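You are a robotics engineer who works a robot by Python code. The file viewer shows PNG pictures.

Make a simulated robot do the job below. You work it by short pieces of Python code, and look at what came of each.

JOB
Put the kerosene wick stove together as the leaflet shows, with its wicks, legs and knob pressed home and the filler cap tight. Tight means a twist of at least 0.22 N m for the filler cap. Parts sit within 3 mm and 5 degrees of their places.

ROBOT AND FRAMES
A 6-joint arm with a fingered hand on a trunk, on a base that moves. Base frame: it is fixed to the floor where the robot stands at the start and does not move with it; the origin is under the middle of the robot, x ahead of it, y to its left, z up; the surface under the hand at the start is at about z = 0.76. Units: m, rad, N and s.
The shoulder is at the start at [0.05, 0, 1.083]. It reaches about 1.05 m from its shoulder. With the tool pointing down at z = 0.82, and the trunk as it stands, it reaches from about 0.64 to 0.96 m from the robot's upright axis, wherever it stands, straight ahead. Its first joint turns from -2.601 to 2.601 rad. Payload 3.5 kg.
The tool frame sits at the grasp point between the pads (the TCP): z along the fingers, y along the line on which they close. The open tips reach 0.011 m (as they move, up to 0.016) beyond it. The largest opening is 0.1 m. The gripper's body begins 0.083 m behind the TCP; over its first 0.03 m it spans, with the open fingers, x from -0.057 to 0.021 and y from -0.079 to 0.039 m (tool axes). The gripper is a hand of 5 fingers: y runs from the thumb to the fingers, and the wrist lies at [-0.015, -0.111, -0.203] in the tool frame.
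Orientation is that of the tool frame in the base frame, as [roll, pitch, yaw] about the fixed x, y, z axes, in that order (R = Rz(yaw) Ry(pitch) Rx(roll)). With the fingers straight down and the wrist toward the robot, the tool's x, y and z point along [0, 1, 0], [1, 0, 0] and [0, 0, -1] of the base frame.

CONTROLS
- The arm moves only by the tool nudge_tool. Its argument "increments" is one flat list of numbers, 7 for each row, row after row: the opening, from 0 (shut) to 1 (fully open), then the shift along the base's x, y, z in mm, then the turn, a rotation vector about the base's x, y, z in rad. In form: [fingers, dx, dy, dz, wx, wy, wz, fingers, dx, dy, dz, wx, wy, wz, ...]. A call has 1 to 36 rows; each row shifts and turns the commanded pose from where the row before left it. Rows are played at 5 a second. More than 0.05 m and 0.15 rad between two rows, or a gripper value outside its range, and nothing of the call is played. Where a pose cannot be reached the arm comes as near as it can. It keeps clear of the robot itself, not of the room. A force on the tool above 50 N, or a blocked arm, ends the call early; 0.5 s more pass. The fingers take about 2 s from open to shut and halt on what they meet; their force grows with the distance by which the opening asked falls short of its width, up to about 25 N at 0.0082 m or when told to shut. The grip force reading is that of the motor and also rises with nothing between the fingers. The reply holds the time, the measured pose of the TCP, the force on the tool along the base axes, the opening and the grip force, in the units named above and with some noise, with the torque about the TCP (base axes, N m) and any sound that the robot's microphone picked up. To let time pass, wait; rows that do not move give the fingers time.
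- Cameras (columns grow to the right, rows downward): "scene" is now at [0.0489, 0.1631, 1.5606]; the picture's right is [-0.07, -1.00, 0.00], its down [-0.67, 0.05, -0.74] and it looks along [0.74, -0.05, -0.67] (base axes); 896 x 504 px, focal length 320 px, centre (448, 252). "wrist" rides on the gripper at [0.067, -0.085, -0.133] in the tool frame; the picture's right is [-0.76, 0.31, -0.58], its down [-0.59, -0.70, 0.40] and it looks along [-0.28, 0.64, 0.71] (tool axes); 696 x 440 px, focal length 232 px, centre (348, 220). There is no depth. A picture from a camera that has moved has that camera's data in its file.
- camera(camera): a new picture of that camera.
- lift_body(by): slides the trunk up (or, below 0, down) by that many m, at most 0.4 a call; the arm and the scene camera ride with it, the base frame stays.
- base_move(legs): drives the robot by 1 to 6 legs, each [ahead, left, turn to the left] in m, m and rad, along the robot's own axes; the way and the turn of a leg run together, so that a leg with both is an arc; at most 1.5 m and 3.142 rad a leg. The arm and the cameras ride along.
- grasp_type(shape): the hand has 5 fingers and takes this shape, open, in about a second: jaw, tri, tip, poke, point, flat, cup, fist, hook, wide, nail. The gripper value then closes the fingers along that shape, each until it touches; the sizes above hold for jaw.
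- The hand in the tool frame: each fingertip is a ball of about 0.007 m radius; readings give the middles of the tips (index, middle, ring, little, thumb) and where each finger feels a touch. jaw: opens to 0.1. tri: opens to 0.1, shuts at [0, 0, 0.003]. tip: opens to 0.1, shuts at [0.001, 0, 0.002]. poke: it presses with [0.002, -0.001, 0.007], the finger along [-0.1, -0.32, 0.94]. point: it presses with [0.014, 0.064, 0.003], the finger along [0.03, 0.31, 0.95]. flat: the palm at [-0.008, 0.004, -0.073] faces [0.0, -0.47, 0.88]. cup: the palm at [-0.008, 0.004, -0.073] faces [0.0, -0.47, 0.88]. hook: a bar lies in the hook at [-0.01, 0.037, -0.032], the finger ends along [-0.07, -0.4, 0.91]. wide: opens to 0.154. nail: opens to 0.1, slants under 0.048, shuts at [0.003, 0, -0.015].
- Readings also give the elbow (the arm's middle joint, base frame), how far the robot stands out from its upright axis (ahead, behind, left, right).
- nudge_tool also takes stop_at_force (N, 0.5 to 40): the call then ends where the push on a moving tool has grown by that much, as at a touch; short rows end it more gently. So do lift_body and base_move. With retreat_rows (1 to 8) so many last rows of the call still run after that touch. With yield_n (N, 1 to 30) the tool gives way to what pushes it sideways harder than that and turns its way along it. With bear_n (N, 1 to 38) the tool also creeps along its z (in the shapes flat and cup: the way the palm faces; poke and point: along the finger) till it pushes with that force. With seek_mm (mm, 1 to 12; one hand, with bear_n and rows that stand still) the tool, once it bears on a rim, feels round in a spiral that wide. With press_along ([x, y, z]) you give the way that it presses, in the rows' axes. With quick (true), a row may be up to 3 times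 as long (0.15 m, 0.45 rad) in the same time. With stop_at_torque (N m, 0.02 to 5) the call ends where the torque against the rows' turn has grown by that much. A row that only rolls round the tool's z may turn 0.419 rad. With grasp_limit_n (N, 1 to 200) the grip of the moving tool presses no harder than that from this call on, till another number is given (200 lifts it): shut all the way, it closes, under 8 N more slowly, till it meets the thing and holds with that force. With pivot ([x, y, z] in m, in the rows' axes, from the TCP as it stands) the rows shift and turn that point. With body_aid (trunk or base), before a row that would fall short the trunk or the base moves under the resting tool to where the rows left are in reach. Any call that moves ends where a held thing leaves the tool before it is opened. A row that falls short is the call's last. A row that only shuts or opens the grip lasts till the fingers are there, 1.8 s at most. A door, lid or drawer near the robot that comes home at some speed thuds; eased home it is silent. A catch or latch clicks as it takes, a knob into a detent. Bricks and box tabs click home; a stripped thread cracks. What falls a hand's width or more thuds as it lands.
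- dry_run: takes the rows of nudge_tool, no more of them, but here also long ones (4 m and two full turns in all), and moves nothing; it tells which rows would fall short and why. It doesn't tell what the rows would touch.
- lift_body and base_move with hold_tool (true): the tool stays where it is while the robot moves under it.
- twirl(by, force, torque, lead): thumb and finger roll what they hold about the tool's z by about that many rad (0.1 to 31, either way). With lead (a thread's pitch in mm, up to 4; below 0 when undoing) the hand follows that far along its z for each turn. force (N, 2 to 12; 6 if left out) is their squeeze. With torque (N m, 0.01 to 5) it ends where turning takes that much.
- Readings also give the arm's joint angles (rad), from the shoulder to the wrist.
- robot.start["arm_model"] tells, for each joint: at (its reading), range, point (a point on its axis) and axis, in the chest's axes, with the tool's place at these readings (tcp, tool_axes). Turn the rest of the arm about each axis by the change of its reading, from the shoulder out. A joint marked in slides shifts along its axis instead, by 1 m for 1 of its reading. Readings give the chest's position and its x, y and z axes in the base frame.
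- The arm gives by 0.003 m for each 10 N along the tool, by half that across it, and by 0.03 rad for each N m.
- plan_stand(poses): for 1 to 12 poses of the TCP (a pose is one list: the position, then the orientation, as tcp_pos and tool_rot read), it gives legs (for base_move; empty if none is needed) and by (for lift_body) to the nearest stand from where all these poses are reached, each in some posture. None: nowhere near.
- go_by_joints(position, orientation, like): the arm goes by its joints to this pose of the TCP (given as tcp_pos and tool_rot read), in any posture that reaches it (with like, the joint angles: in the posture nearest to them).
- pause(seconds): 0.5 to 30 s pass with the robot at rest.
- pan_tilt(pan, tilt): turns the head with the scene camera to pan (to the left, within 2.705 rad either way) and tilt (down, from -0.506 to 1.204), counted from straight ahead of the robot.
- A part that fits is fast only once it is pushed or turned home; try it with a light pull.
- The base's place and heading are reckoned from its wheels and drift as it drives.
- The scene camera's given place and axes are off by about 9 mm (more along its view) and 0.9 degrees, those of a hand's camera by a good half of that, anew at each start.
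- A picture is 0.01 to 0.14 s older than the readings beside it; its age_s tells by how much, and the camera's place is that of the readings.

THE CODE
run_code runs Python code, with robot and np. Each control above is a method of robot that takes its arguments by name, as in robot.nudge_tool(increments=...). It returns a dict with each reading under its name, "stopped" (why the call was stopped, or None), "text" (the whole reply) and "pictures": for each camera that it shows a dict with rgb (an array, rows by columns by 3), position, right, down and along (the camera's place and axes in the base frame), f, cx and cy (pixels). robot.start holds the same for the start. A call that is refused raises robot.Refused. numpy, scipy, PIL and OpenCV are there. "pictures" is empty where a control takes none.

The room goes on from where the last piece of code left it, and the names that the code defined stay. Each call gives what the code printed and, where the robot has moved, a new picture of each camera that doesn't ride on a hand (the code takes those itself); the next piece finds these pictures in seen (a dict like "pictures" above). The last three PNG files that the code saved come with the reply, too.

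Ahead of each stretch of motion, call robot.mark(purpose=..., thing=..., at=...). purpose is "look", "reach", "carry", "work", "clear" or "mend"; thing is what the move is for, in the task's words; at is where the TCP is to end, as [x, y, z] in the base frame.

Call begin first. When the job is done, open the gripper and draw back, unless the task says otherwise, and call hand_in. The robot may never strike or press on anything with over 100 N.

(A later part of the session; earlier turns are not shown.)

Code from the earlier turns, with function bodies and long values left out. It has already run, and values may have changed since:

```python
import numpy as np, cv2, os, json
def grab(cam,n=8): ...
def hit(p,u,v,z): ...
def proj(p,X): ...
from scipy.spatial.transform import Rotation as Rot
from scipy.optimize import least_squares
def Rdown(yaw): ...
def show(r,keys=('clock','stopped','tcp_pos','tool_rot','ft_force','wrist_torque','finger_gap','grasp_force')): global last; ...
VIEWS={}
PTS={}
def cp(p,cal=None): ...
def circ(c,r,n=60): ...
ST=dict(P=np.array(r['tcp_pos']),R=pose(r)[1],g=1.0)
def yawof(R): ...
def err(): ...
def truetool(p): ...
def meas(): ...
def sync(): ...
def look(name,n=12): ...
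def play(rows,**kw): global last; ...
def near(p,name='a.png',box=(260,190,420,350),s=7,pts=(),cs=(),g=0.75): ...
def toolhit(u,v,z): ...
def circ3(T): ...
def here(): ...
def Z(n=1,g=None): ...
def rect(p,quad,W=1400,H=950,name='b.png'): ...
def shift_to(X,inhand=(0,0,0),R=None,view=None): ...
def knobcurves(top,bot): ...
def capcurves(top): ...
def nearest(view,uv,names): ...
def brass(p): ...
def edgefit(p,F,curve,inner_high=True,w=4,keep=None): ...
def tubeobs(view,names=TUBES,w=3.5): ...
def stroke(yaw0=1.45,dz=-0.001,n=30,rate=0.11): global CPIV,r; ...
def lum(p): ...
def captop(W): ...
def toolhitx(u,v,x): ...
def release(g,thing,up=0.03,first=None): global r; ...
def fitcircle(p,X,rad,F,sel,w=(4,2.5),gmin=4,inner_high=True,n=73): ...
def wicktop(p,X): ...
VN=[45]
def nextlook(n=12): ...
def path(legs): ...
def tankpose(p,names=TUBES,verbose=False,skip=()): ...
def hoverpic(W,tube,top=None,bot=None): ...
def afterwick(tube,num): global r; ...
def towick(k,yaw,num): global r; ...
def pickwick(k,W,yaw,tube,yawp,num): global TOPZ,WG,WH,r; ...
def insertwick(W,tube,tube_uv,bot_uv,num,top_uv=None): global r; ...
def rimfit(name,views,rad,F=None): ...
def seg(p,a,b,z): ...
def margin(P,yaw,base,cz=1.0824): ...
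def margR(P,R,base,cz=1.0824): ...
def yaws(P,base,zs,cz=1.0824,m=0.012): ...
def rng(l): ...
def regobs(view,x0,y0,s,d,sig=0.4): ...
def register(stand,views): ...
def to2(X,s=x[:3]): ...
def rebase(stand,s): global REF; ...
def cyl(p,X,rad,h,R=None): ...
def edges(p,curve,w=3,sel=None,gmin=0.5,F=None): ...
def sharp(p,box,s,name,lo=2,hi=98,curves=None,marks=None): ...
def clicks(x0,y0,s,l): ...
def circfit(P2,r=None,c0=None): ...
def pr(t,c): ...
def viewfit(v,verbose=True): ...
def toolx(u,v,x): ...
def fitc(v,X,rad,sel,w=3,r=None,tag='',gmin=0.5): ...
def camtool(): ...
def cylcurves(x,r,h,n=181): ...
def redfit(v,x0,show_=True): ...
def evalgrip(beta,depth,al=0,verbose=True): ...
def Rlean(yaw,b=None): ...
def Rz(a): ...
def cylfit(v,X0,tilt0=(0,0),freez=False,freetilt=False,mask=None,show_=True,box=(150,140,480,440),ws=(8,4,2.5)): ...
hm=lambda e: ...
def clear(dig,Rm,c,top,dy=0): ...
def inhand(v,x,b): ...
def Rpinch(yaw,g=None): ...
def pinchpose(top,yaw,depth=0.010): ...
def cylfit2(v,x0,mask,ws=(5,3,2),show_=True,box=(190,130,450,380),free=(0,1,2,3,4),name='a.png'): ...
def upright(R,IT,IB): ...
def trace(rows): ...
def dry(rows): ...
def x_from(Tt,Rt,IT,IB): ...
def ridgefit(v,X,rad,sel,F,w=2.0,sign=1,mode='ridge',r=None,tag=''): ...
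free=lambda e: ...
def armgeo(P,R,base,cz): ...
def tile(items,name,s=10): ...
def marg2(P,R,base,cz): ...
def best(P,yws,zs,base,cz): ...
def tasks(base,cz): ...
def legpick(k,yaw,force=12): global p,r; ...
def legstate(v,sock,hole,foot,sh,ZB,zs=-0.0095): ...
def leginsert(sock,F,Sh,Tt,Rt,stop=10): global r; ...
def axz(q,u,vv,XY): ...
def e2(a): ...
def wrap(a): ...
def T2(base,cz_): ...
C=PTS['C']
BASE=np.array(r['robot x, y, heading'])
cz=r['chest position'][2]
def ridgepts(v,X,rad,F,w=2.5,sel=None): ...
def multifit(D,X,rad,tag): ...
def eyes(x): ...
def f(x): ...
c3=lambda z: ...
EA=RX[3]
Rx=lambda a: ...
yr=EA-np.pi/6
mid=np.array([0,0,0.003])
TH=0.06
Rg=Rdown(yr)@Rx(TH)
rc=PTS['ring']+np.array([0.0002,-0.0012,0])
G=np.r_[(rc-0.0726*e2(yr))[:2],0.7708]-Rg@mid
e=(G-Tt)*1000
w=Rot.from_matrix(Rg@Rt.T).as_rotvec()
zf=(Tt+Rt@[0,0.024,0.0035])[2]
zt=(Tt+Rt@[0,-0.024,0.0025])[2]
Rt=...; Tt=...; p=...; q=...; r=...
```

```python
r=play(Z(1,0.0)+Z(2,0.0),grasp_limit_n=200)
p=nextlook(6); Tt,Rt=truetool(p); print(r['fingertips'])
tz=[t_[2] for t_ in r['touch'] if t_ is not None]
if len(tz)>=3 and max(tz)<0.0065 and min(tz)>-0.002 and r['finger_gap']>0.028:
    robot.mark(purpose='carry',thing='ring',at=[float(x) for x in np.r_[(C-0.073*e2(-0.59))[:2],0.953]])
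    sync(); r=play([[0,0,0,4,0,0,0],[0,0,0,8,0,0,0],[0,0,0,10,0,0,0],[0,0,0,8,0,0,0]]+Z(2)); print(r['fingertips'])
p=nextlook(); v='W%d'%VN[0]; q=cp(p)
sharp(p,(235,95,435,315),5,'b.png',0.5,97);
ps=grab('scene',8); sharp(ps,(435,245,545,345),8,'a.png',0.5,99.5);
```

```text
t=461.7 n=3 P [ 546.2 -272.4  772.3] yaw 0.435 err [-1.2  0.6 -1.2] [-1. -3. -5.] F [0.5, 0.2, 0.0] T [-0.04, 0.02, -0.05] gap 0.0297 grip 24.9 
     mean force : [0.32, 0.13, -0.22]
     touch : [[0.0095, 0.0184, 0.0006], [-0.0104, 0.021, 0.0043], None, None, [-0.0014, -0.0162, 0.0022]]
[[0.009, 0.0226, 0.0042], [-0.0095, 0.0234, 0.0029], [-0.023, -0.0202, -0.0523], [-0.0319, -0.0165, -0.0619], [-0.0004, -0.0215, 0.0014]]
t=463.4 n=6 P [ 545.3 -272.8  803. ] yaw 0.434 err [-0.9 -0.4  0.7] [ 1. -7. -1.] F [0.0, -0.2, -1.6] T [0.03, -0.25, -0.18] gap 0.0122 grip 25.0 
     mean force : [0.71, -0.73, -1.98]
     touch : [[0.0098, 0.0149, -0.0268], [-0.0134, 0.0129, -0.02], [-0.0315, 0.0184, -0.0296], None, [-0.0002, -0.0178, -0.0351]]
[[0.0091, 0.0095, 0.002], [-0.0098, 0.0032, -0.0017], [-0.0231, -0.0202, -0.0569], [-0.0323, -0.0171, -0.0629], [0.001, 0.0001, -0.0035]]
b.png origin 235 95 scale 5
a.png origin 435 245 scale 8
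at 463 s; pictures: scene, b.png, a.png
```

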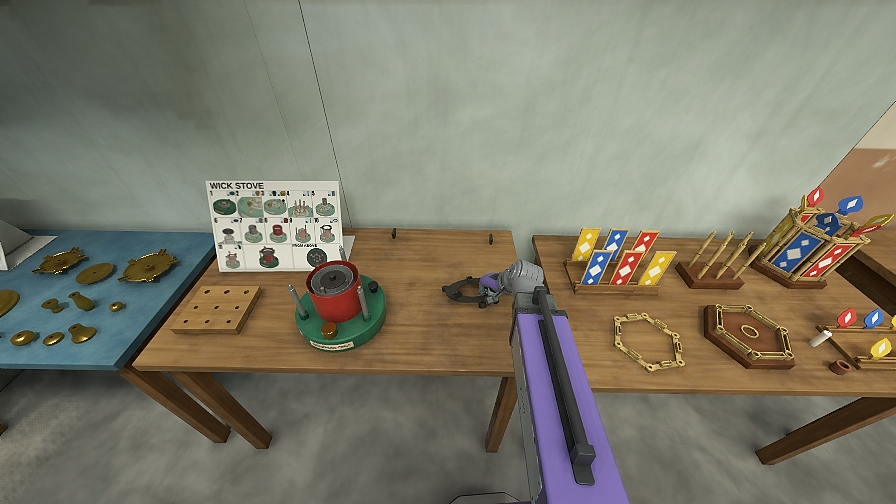

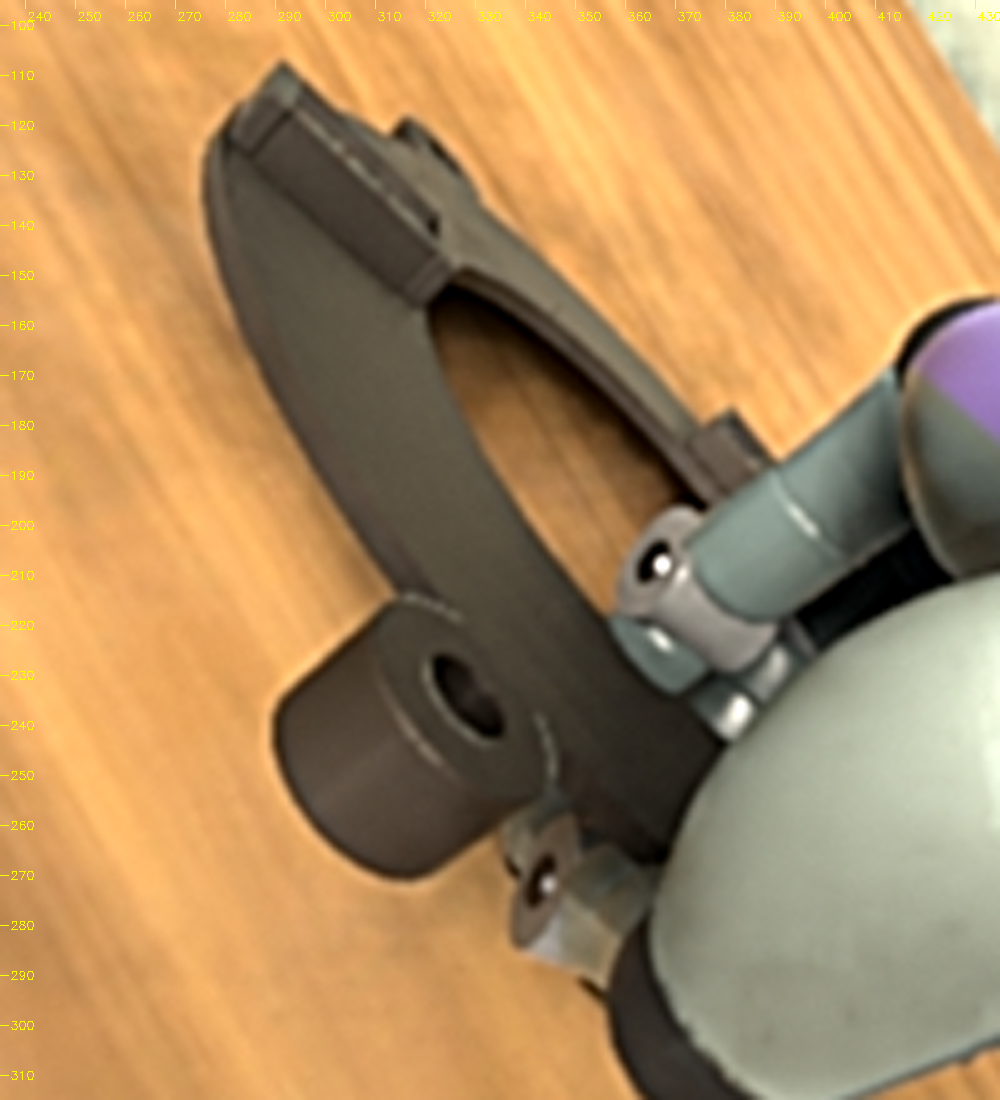

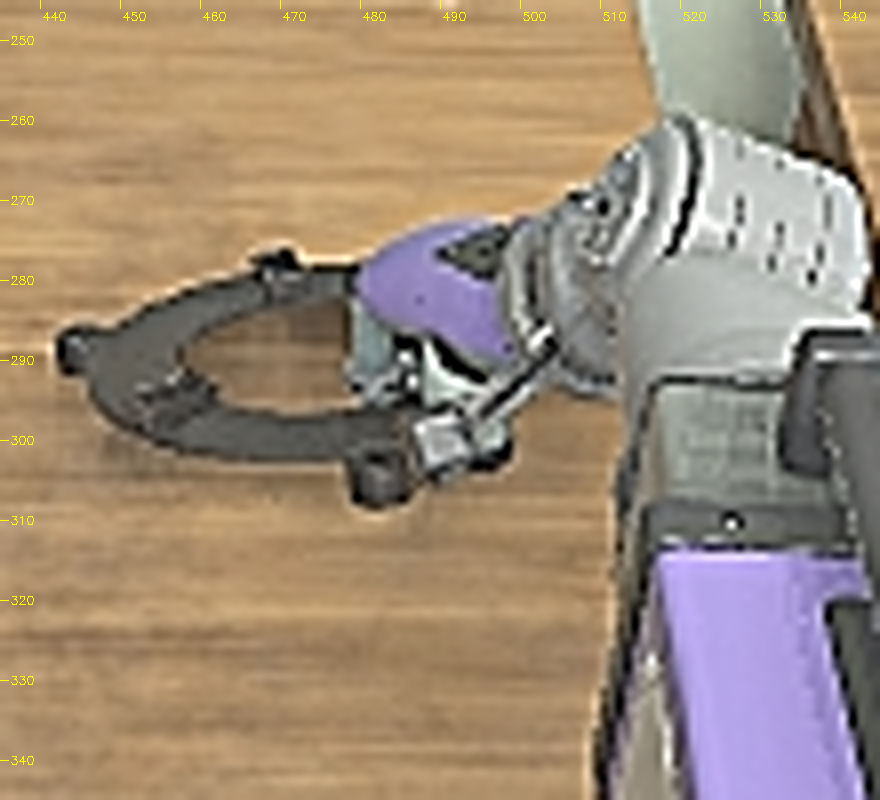

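```python
print(VN, [ (k,VIEWS[k]['P'].round(4)) for k in list(VIEWS)[-10:] if 'P' in VIEWS[k]])
p2_=VIEWS['W152']; q2=cp(p2_)
def blockcurves(Cr,Rr,a,r0=0.056,r1=0.090,b=0.007,h=0.008,zb=-0.001):
    u=Rr@e2(a); t=Rr@e2(a+np.pi/2); n=Rr[:,2]; out=[]
    cs=[(r0,-b),(r1,-b),(r1,b),(r0,b),(r0,-b)]
    out.append(np.array([Cr+u*x+t*y+n*h for x,y in cs])); out.append(np.array([Cr+u*x+t*y+n*zb for x,y in cs]))
    return out
cs=[proj(q2,c) for c in blockcurves(PTS['ring'],np.eye(3),EA+np.pi/3)]
sharp(p2_,(282,108,347,168),16,'a.png',0.5,80)
sharp(p2_,(282,108,347,168),16,'b.png',0.5,80,curves=cs)
p1_=VIEWS['W151']; q1=cp(p1_); cs=[proj(q1,c) for c in blockcurves(PTS['ring'],np.eye(3),EA+np.pi)]
sharp(p1_,(330,255,380,315),16,'c.png',0.5,70,curves=cs);
```

```text
[158] [('W150', array([0.4865, 0.0694, 0.9751])), ('W151', array([ 0.5465, -0.2726,  0.8154])), ('W152', array([ 0.5438, -0.2684,  0.778 ])), ('W153', array([ 0.5483, -0.2708,  0.7785])), ('W154', array([ 0.5488, -0.2695,  0.7786])), ('W155', array([ 0.5468, -0.2728,  0.7723])), ('W156', array([ 0.5463, -0.2729,  0.7715])), ('W157', array([ 0.5462, -0.2724,  0.7723])), ('W158', array([ 0.5453, -0.2728,  0.803 ]))]
a.png origin 282 108 scale 16
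b.png origin 282 108 scale 16
c.png origin 330 255 scale 16
at 463 s; pictures: a.png, b.png, c.png
```

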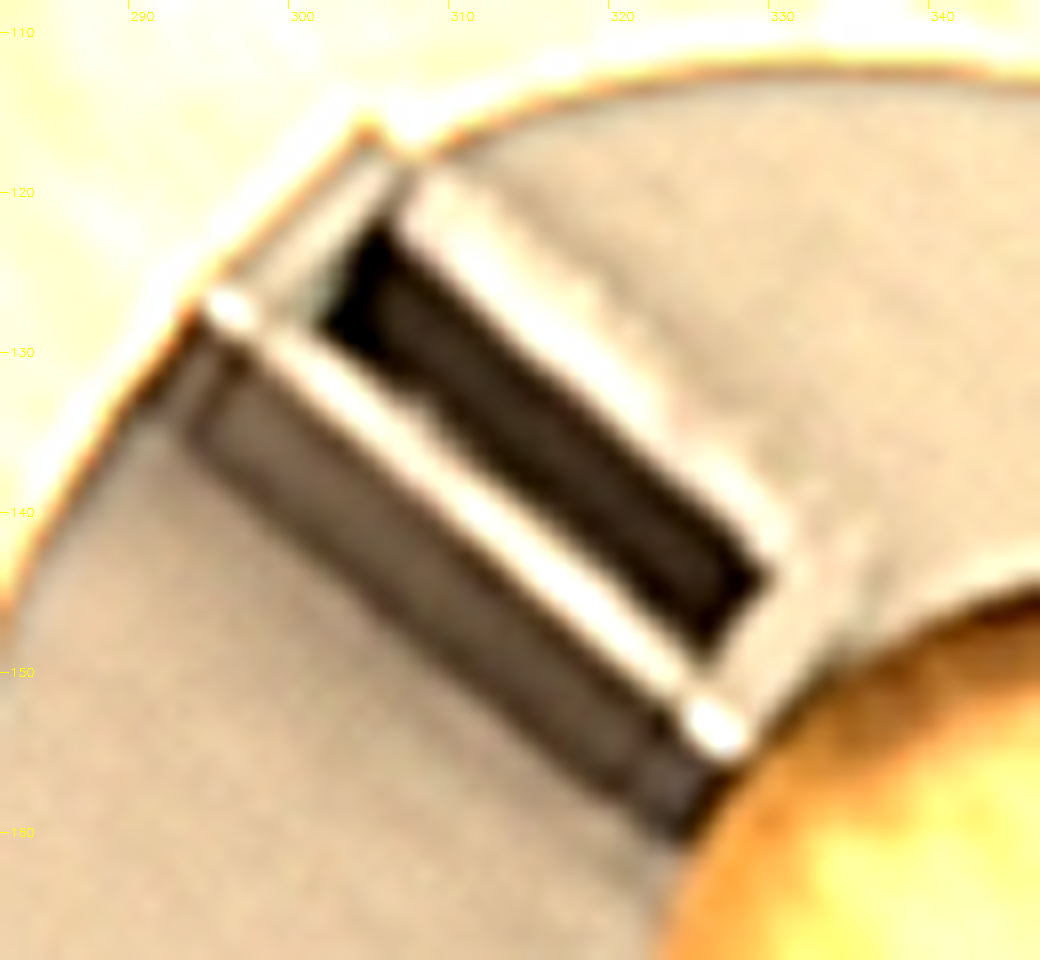

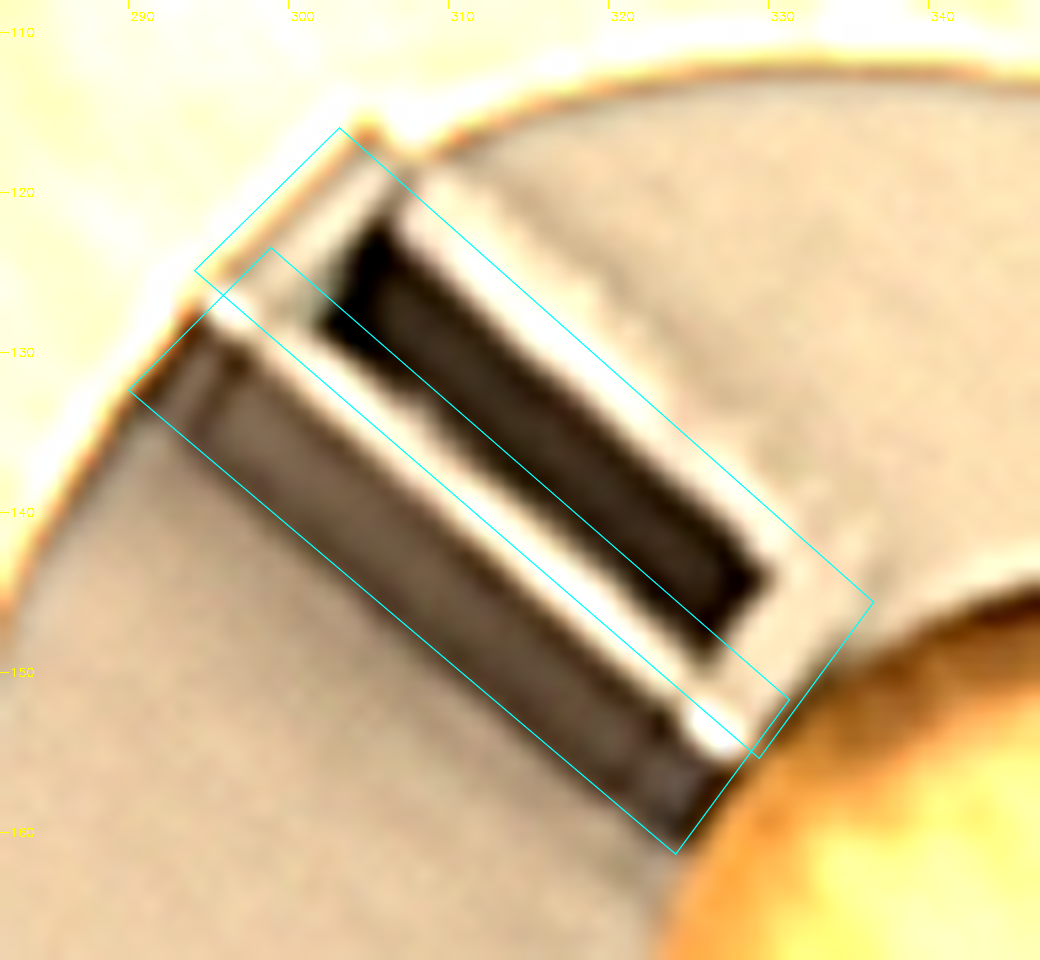

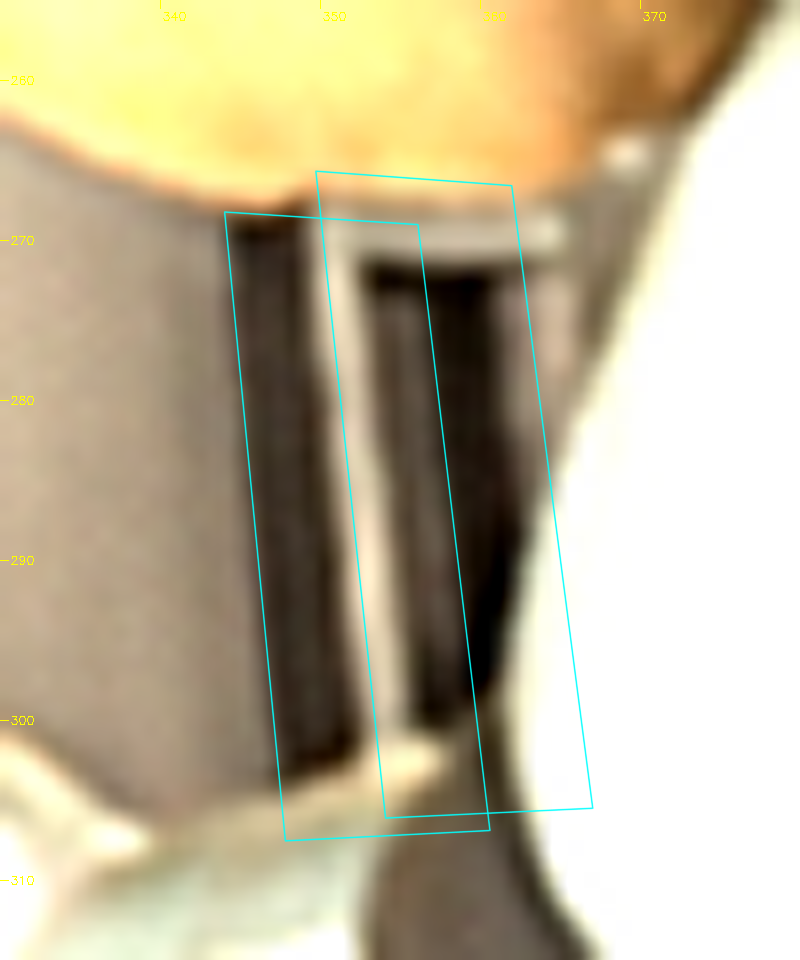

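```python
def ringpt(x,loc):  # x: centre (eye-top plane) + rotvec ; loc in ring frame (eye1 on +x)
    return x[:3]+Rot.from_rotvec(x[3:6]).as_matrix()@np.array(loc)
def bl(a,rr,t,h): return rr*e2(a)+t*e2(a+np.pi/2)+[0,0,h]
A1,A2,A3=np.pi/3,np.pi,-np.pi/3
ob=[(0.1*e2(2*np.pi/3),(467,697)),(0.1*e2(0),(445,157)),(bl(A1,0.089,0.0078,0.007),(291,112)),(bl(A1,0.057,0.0078,0.007),(447,250)),(bl(A1,0.057,0.0078,-0.001),(425,308)),(bl(A1,0.089,0.0078,-0.001),(233,143)),(bl(A1,0.089,-0.0078,0.007),(283,63))]
q=cp(VIEWS['W158']); ps['kind']='scene'; ps['stand']=3; ps['off']=VIEWS['SI']['off']; qs=cp(ps)
def f(x): return np.r_[np.concatenate([proj(q,ringpt(x,l))-(np.array(uv)/5+[235,95]) for l,uv in ob]),proj(qs,ringpt(x,0.1*e2(0)))-[435+70/8,245+345/8],proj(qs,ringpt(x,0.1*e2(2*np.pi/3)))-[435+375/8,245+462/8]]
s=least_squares(f,np.r_[0.61,-0.24,0.80,(Rot.from_rotvec([-0.2,0.4,0])*Rot.from_rotvec([0,0,EA])).as_rotvec()],x_scale=[1e-3]*3+[1e-2]*3,loss='soft_l1'); x=s.x
Rr=Rot.from_rotvec(x[3:6]).as_matrix(); print(x[:3],'tilt',np.degrees(np.arccos(Rr[2,2])),'n',Rr[:,2],s.fun.round(1))
for a in(0,2*np.pi/3,-2*np.pi/3): print('eye bottom',ringpt(x,0.1*e2(a)+[0,0,-0.0135]).round(4))
Tt,Rt=truetool(VIEWS['W158']); print('TCP',Tt,'in tool: centre',Rt.T@(x[:3]-Tt),'n',Rt.T@Rr[:,2])
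cs=[proj(q,np.array([ringpt(x,rr*e2(a)+[0,0,-0.001]) for a in np.linspace(0,2*np.pi,90)])) for rr in(0.056,0.09)]
sharp(VIEWS['W158'],(235,95,435,315),5,'b.png',0.5,97,curves=cs)
for y_,Pp in((0.962,PTS['ring']-0.073*e2(0.962)),(-1.13,PTS['ring']-0.073*e2(-1.13)),(-0.066,np.r_[(C-0.073*e2(-0.066))[:2],0.96])): print(y_,marg2(Pp,Rdown(y_),BASE,cz),margR(Pp,Rdown(y_),BASE,cz))
```

```text
[ 0.60290821 -0.23936866  0.80308129] tilt 26.711715712894062 n [0.44399979 0.07011374 0.89327949] [ 0.1 -0.5 -0.1 -1.3 -3.3 -2.8  1.1  4.9 -2.4  0.7  0.2 -0.1  0.6  1.1
  1.1 -1.8  0.2 -0.7]
eye bottom [ 0.6318 -0.1498  0.7666]
eye bottom [ 0.508  -0.2492  0.8359]
eye bottom [ 0.651  -0.3219  0.7706]
TCP [ 0.54528609 -0.27279443  0.8030449 ] in tool: centre [ 0.00608827  0.06628954 -0.00249443] n [-0.12877164  0.39946316 -0.90766021]
b.png origin 235 95 scale 5
0.962 0.02620694387274808 0.11104678221014555
-1.13 0.0389053650640942 0.1279885368465349
-0.066 0.03890536506409423 0.1004149985492058
at 463 s; pictures: b.png
```

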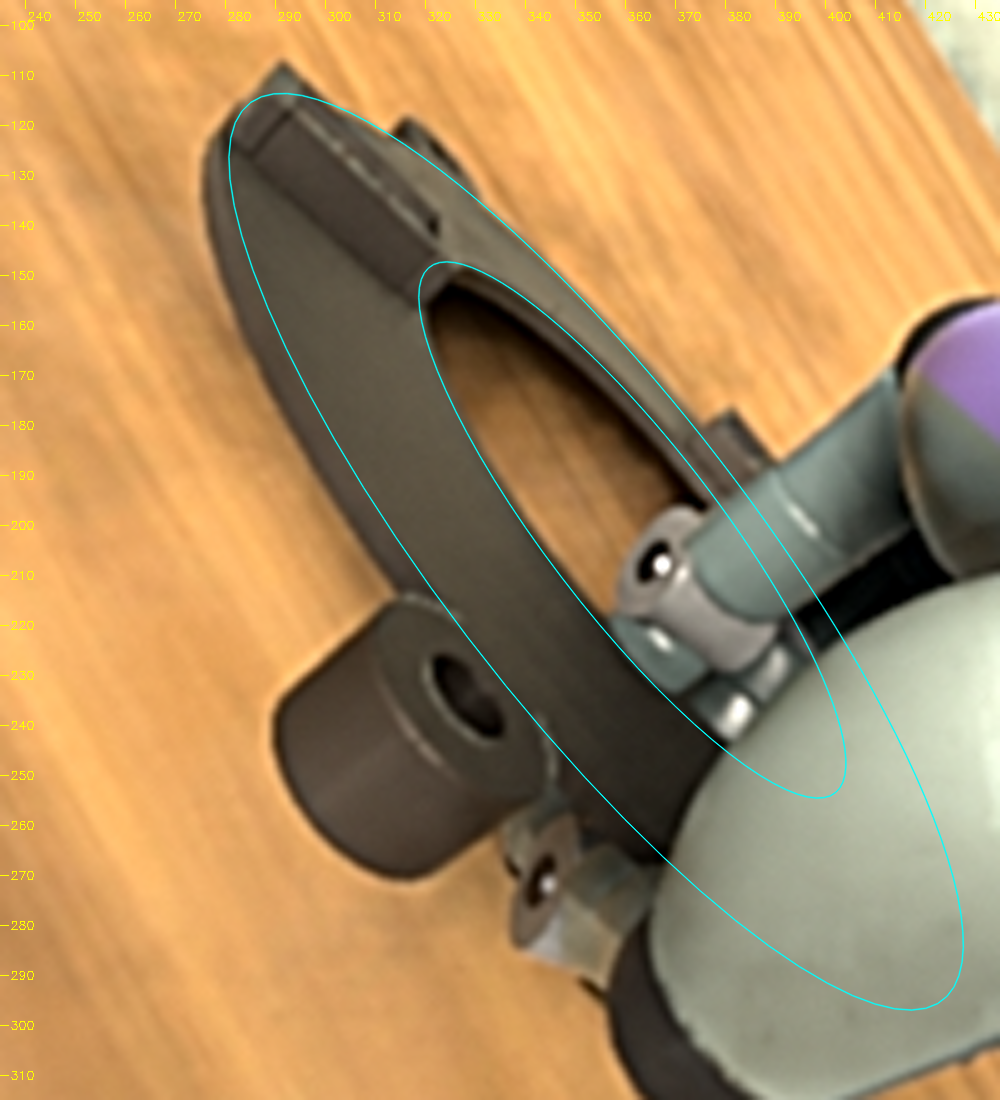

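```python
r=robot.pause(seconds=0.6); show(r); print(r['fingertips'])
p=nextlook(); sharp(p,(235,95,435,315),5,'b.png',0.5,97);
```

```text
clock=464.0 | stopped=None | tcp_pos=[0.5445, -0.273, 0.8031] | tool_rot=[-3.107, 0.008, 2.004] | ft_force=[1.7, -0.2, -1.9] | wrist_torque=[0.0, -0.24, -0.11] | finger_gap=0.0108 | grasp_force=25.1
   mean force : [1.24, -0.58, -1.49]
   touch : [[0.0113, 0.0136, -0.0275], None, [-0.0318, 0.0177, -0.0299], None, [0.0007, -0.0186, -0.0346]]
[[0.0099, 0.0083, 0.0016], [-0.0086, 0.0021, -0.0008], [-0.0231, -0.0202, -0.0569], [-0.0323, -0.0171, -0.0629], [0.0007, -0.0013, -0.0022]]
b.png origin 235 95 scale 5
at 464 s; pictures: scene, b.png
```

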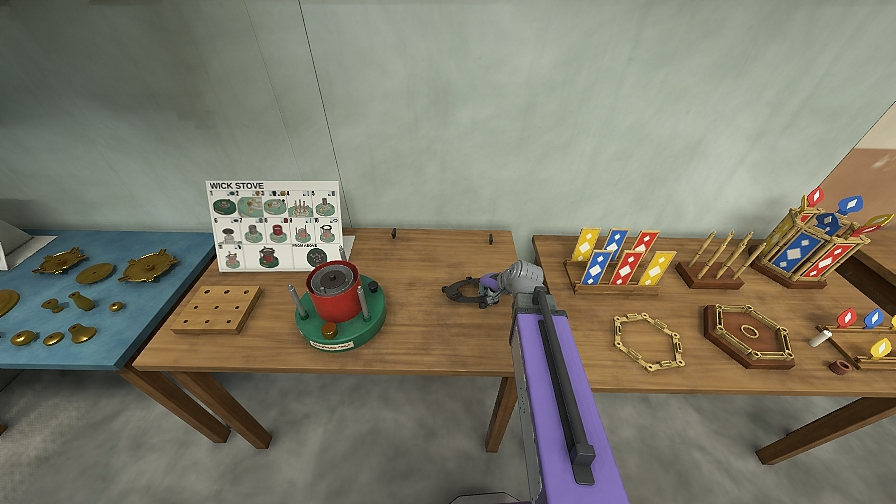

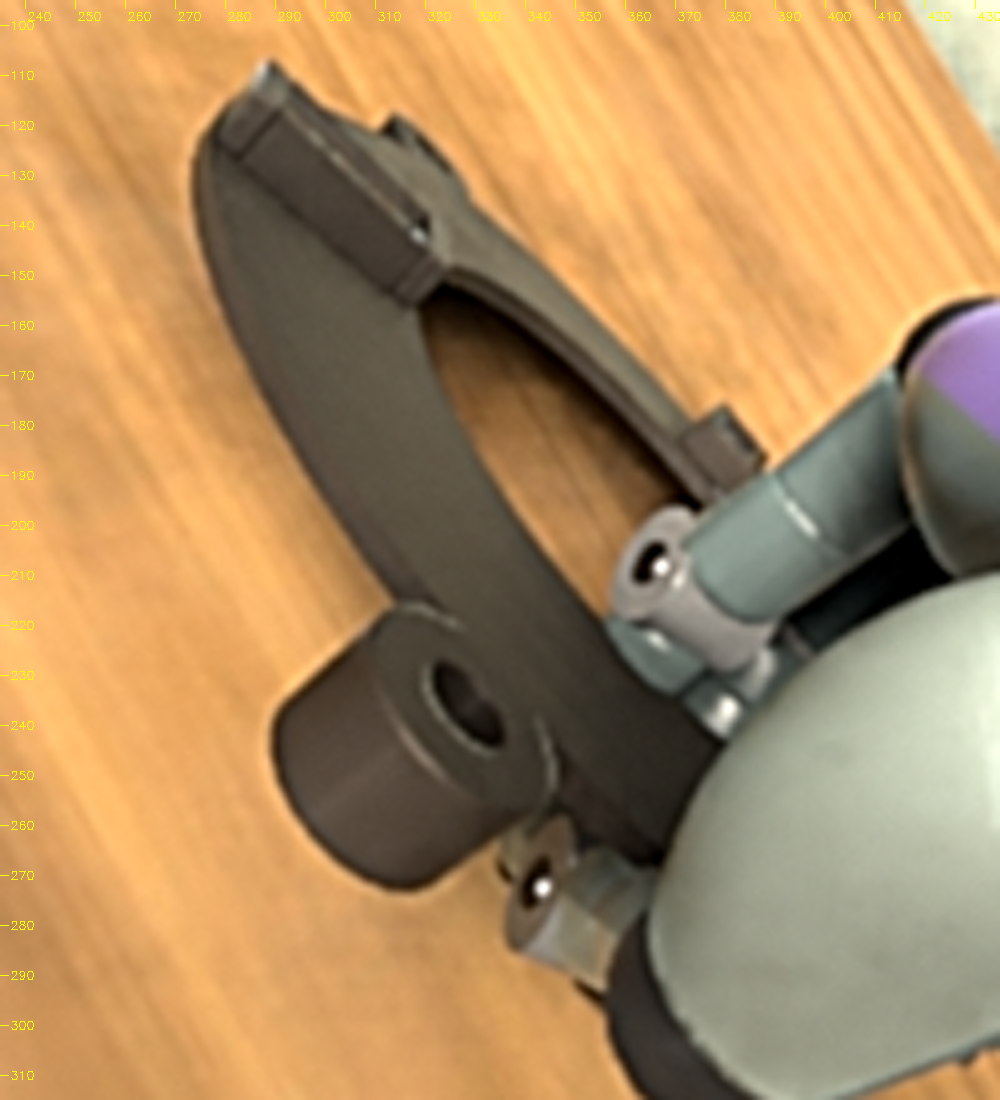

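```python
sync(); P0=ST['P'].copy()
robot.mark(purpose='mend',thing='ring',at=[float(P0[0]),float(P0[1]),0.774])
dz=(0.7745-P0[2])*1000
rows=[[g_,0,0,dz/6,0,0,0] for g_ in(0.08,0.10,0.12,0.14,0.16,0.18)]
r=play(rows,stop_at_force=14,grasp_limit_n=6); print(r['fingertips'])
p=nextlook(6); sharp(p,(235,95,435,315),4,'a.png',0.5,97)
if not r['stopped']:
    r=play([[g_,0,0,0,0,0,0] for g_ in(0.22,0.26,0.30,0.34,0.38,0.42,0.47)]); print(r['fingertips'])
    p=nextlook(); v='W%d'%VN[0]; sharp(p,(235,95,435,315),5,'b.png',0.5,97)
```

```text
t=465.8 n=6 P [ 545.9 -272.7  775.2] yaw 0.438 err [ 0.9 -0.1  0.7] [-0.  4.  5.] F [-1.6, 0.1, -1.6] T [-0.02, -0.1, -0.06] gap 0.0178 grip 0.1 
     touch : [[0.0109, 0.0163, -0.0242], None, [-0.0331, 0.0203, -0.0326], None, [-0.0001, -0.0159, -0.0289]]
[[0.0098, 0.0122, 0.0016], [-0.0073, 0.0048, -0.0003], [-0.0216, -0.0209, -0.056], [-0.0323, -0.0171, -0.0629], [0.0008, -0.0045, -0.0035]]
a.png origin 235 95 scale 4
t=469.1 n=7 P [ 546.2 -272.6  775.3] yaw 0.438 err [1.1 0.  0.8] [1. 7. 6.] F [-0.2, -0.4, -0.4] T [0.01, 0.0, 0.01] gap 0.0447 grip 0.0 
     mean force : [-0.22, -0.1, -0.93]
[[0.0093, 0.0302, 0.0039], [-0.0092, 0.0316, 0.0043], [-0.0238, -0.017, -0.0406], [-0.0339, -0.0162, -0.0497], [-0.0014, -0.0316, 0.0031]]
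b.png origin 235 95 scale 5
at 469 s; pictures: scene, a.png, b.png
```

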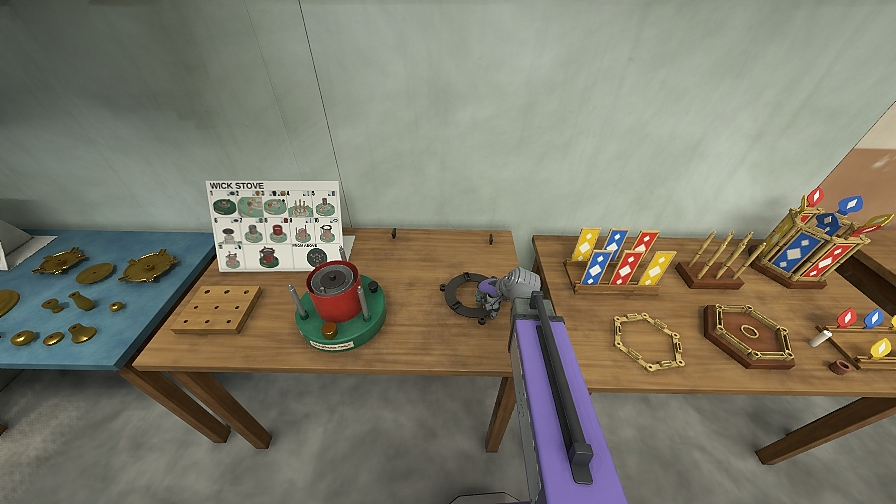

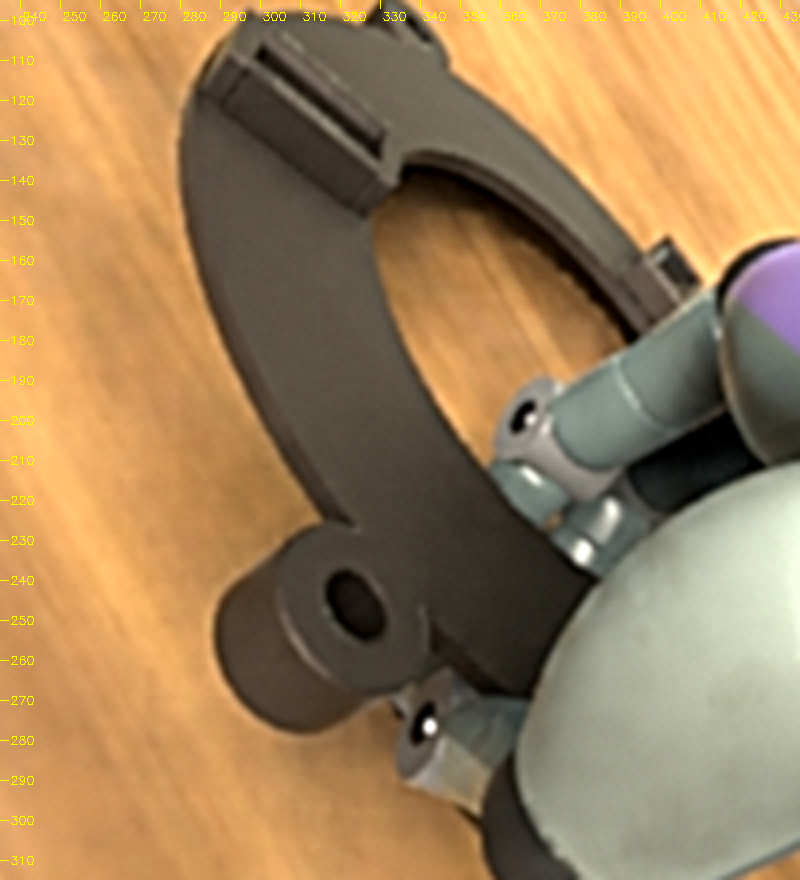

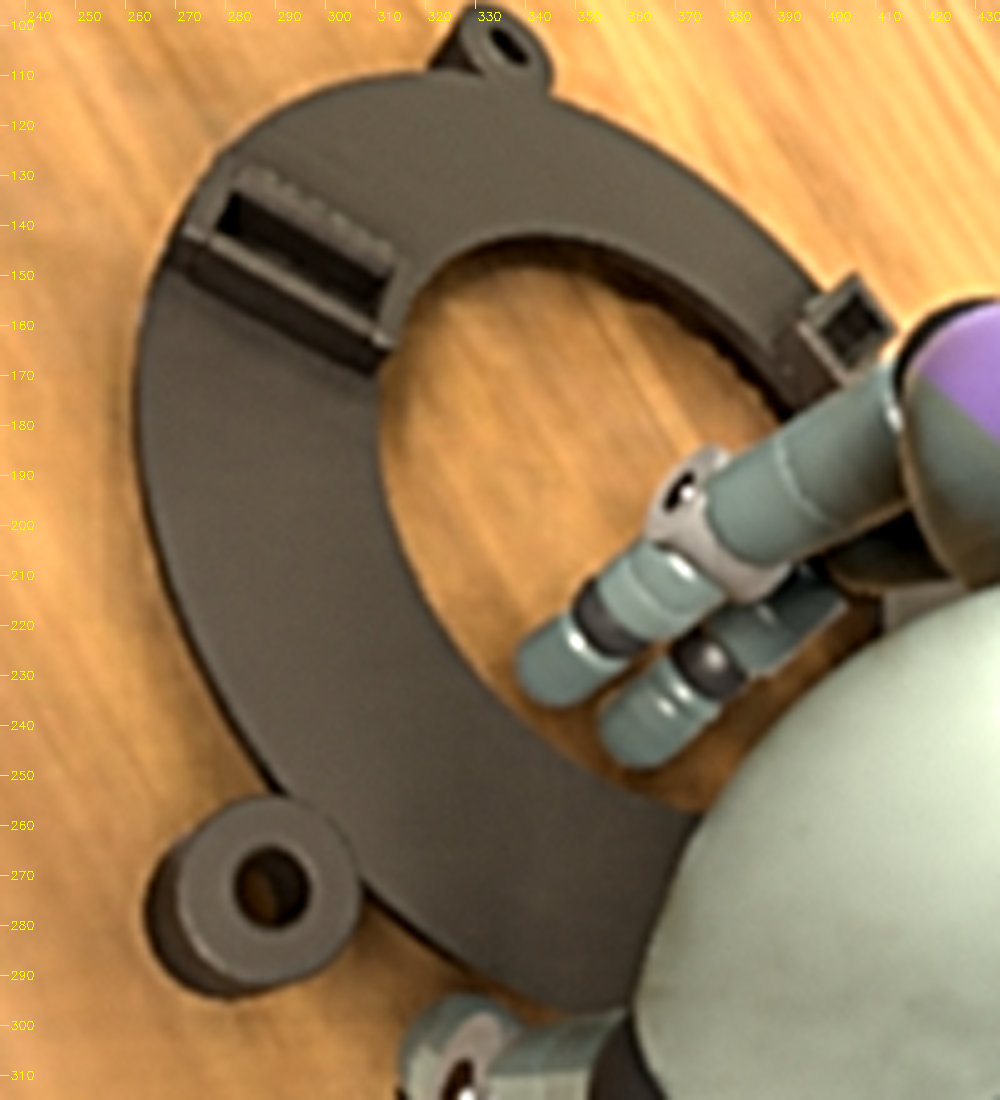

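```python
q=cp(p); a=hit(q,235+272/5,95+886/5,0.774); b=hit(q,235+508/5,95+47/5,0.774); print(a,b,np.linalg.norm(a-b))
# model fit: eyes + band edges
eo=None
def ringflat(v,c0,a0,e3,e1,z=0.774):
    p=VIEWS[v]; q=cp(p)
    def f(x): return np.r_[proj(q,np.r_[x[:2],x[3]]+0.1*e2(x[2]+2*np.pi/3))-e3,(proj(q,np.r_[x[:2],x[3]]+0.1*e2(x[2]))-e1),(x[3]-z)/0.003]
    s=least_squares(f,np.r_[c0[:2],a0,z],x_scale=[1e-3,1e-3,1e-2,1e-3]); print(s.x,s.fun.round(2)); return s.x
x=ringflat(v,PTS['ring'],EA+0.27,(235+272/5,95+886/5),(235+508/5,95+47/5))
rc=np.r_[x[:2],x[3]]; EA=x[2]; PTS['ring']=rc.copy(); PTS.update(eyes(np.r_[rc,EA,0.1]))
sharp(p,(235,85,435,315),5,'b.png',0.5,97,curves=[proj(q,circ(rc-[0,0,0.0008],rr)) for rr in(0.056,0.090)]+[proj(q,circ(PTS[k],rr)) for k in('eye1','eye3') for rr in(0.0046,0.0112)])
yr=wrap(EA+2*np.pi/3+np.pi); print('yaw',yr,'trunk',r['chest position'])
for th in(-0.03,0,0.03,0.06):
    Rg=Rdown(yr)@Rx(th); G=np.r_[(rc-0.083*e2(yr))[:2],0.7685]-Rg@mid; print(th,G.round(4),marg2(G,Rg,BASE,r['chest position'][2]))
```

```text
[ 0.50953802 -0.25477225  0.774     ] [ 0.64340473 -0.14329404  0.774     ] 0.17420587930342873
[ 0.60781561 -0.23771543  1.2181952   0.77462868] [ 0.01 -0.03 -0.06  0.08  0.21]
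b.png origin 235 85 scale 5
yaw 0.1709976512695046 trunk [-0.1002, -0.273, 1.0821]
-0.03 [ 0.5259 -0.2519  0.7715] -0.003797539163179181
0 [ 0.526  -0.2518  0.7715] 0.0012709663221308343
0.03 [ 0.5261 -0.2518  0.7715] 0.0065231593281450395
0.06 [ 0.5262 -0.2518  0.7715] 0.01194850266983119
at 469 s; pictures: b.png
```

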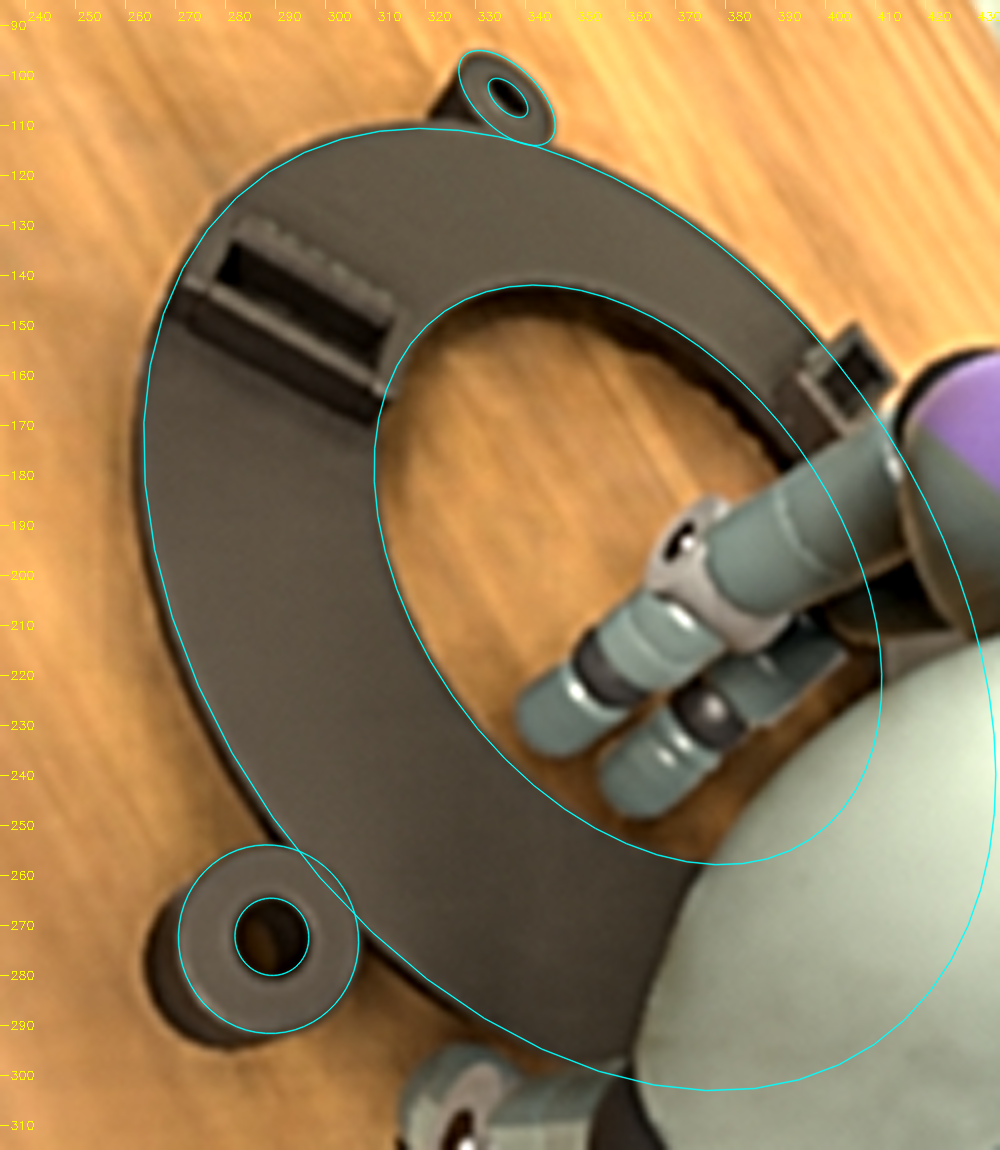

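```python
TH=-0.012; Rg=Rdown(yr)@Rx(TH); G=np.r_[(rc-0.083*e2(yr))[:2],0.7684]-Rg@mid
sync(); P0=ST['P'].copy(); y0=yawof(ST['R'])
W1=P0-0.008*e2(y0)+[0,0,0.002]
rows=path([([W1],dict(g=0.70,ease=False,nmin=2)),([G+[0,0,0.0025]],dict(R1=Rg,step=0.01,rstep=0.08,nmin=4))])
t=dry(rows+[[0.7,0,0,-2.5,0,0,0]]); print(t)
for P_,R_ in trace(rows): print(round(np.linalg.norm((P_-rc)[:2])*1000,1),end=' ')
if 'every row' in t:
    robot.mark(purpose='mend',thing='ring',at=[float(x) for x in G])
    r=play(rows[:2]+Z(1,0.70)+rows[2:],stop_at_force=8)
    p=nextlook(); v='W%d'%VN[0]; q=cp(p); Tt,Rt=truetool(p); print((Tt-G)*1000, r['fingertips'],r['chest position'])
    sharp(p,(255,85,455,335),4,'b.png',0.5,97,curves=[proj(q,circ(rc-[0,0,0.0008],rr)) for rr in(0.056,0.090)]+[proj(q,circ(PTS[k],rr)) for k in('eye1','eye3') for rr in(0.0046,0.0112)])
```

```text
every row is in reach
74.8 78.8 78.8 79.1 80.0 81.4 82.5 83.0 t=471.6 n=9 P [ 529.1 -253.7  772.6] yaw 0.186 err [ 3.1 -1.8 -1.3] [ 2.  9. 15.] F [-0.9, -0.1, 0.5] T [0.01, 0.0, 0.02] gap 0.0694 grip 0.0 
     out of reach, approached as far as the arm can : row 9 (row 9: joint 3 at its end (1 is at the shoulder); short by 0.003 m and 0.017 rad)
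[ 3.09875936 -1.84531734  1.16568826] [[0.0092, 0.0424, 0.0038], [-0.0091, 0.0414, 0.0038], [-0.0238, -0.017, -0.0406], [-0.0339, -0.0162, -0.0497], [-0.0001, -0.0428, 0.0027]] [-0.1003, -0.2729, 1.0821]
b.png origin 255 85 scale 4
at 472 s; pictures: scene, b.png
```

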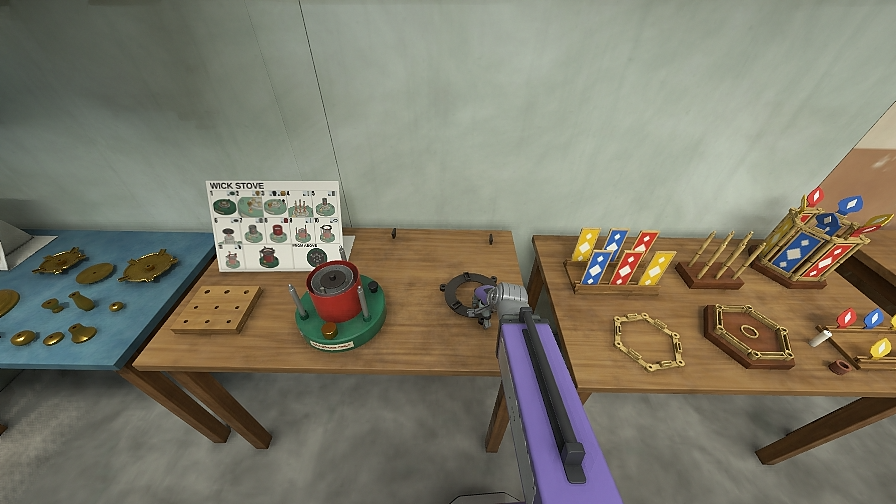

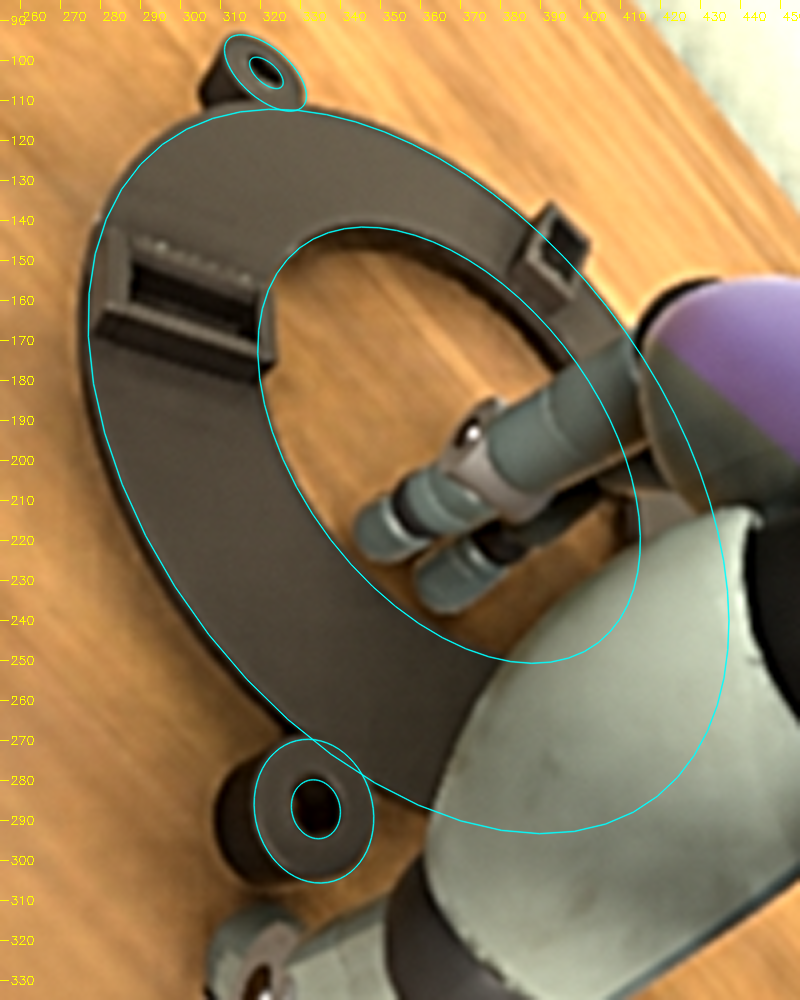

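```python
print('eye in tool',(Rt.T@(PTS['eye3']-Tt)*1000).round(1),'centre',(Rt.T@(rc-Tt)*1000).round(1))
ex=(Rt.T@(PTS['eye3']-Tt))[0]; cx_=(Rt.T@(rc-Tt))[0]
lat=0.7*ex+0.3*cx_
sync(); d=Rt[:,0]*lat*1000+np.array([0.3,0,-1.0]); print(d)
r=play([[0.64,*d,0,0,0]])
p=nextlook(6); Tt,Rt=truetool(p); zf=(Tt+Rt@[0,0.035,0.0036])[2]; zt=(Tt+Rt@[0,-0.035,0.0026])[2]; ex=(Rt.T@(PTS['eye3']-Tt))[0]; print('finger z',zf,'thumb z',zt,'eye lateral',ex)
if 0.7666<zf<0.7698 and zt<0.7712 and abs(ex)<0.002:
    r=play(Z(1,0.0)+Z(2,0.0),grasp_limit_n=200); print(r['fingertips'])
    p=nextlook(); v='W%d'%VN[0]; q=cp(p)
    sharp(p,(255,85,455,335),4,'b.png',0.5,97,curves=[proj(q,circ(rc-[0,0,0.0008],rr)) for rr in(0.056,0.090)]+[proj(q,circ(PTS[k],rr)) for k in('eye1','eye3') for rr in(0.0046,0.0112)])
```

```text
eye in tool [  2.7 -19.7  -2.1] centre [ 1.1 80.3 -1.8]
[-0.10671148  2.15914114 -0.99138838]
t=472.3 n=1 P [ 528.6 -251.7  772.1] yaw 0.186 err [-0.4 -0.2  0.5] [-0. -0. -0.] F [1.0, -0.1, 1.6] T [0.01, 0.09, -0.04] gap 0.0641 grip 0.1 
     touch : [None, None, None, None, [0.0039, -0.0405, 0.0103]]
finger z 0.768615648625763 thumb z 0.7693461206996953 eye lateral 0.000594887827700334
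t=474.1 n=3 P [ 527.5 -251.6  772.5] yaw 0.188 err [-1.5 -0.   1. ] [-0.  5.  2.] F [-2.0, 0.7, 1.2] T [-0.03, 0.37, 0.08] gap 0.0493 grip 24.7 
     mean force : [-0.19, -0.12, 1.72]
     touch : [[0.0089, 0.026, 0.0019], [-0.0101, 0.0262, 0.0019], None, None, [0.002, -0.0316, 0.0046]]
[[0.0088, 0.03, 0.0034], [-0.0088, 0.0288, 0.0032], [-0.0232, -0.017, -0.0442], [-0.0329, -0.0158, -0.0517], [0.0013, -0.0356, 0.0033]]
b.png origin 255 85 scale 4
at 474 s; pictures: scene, b.png
```

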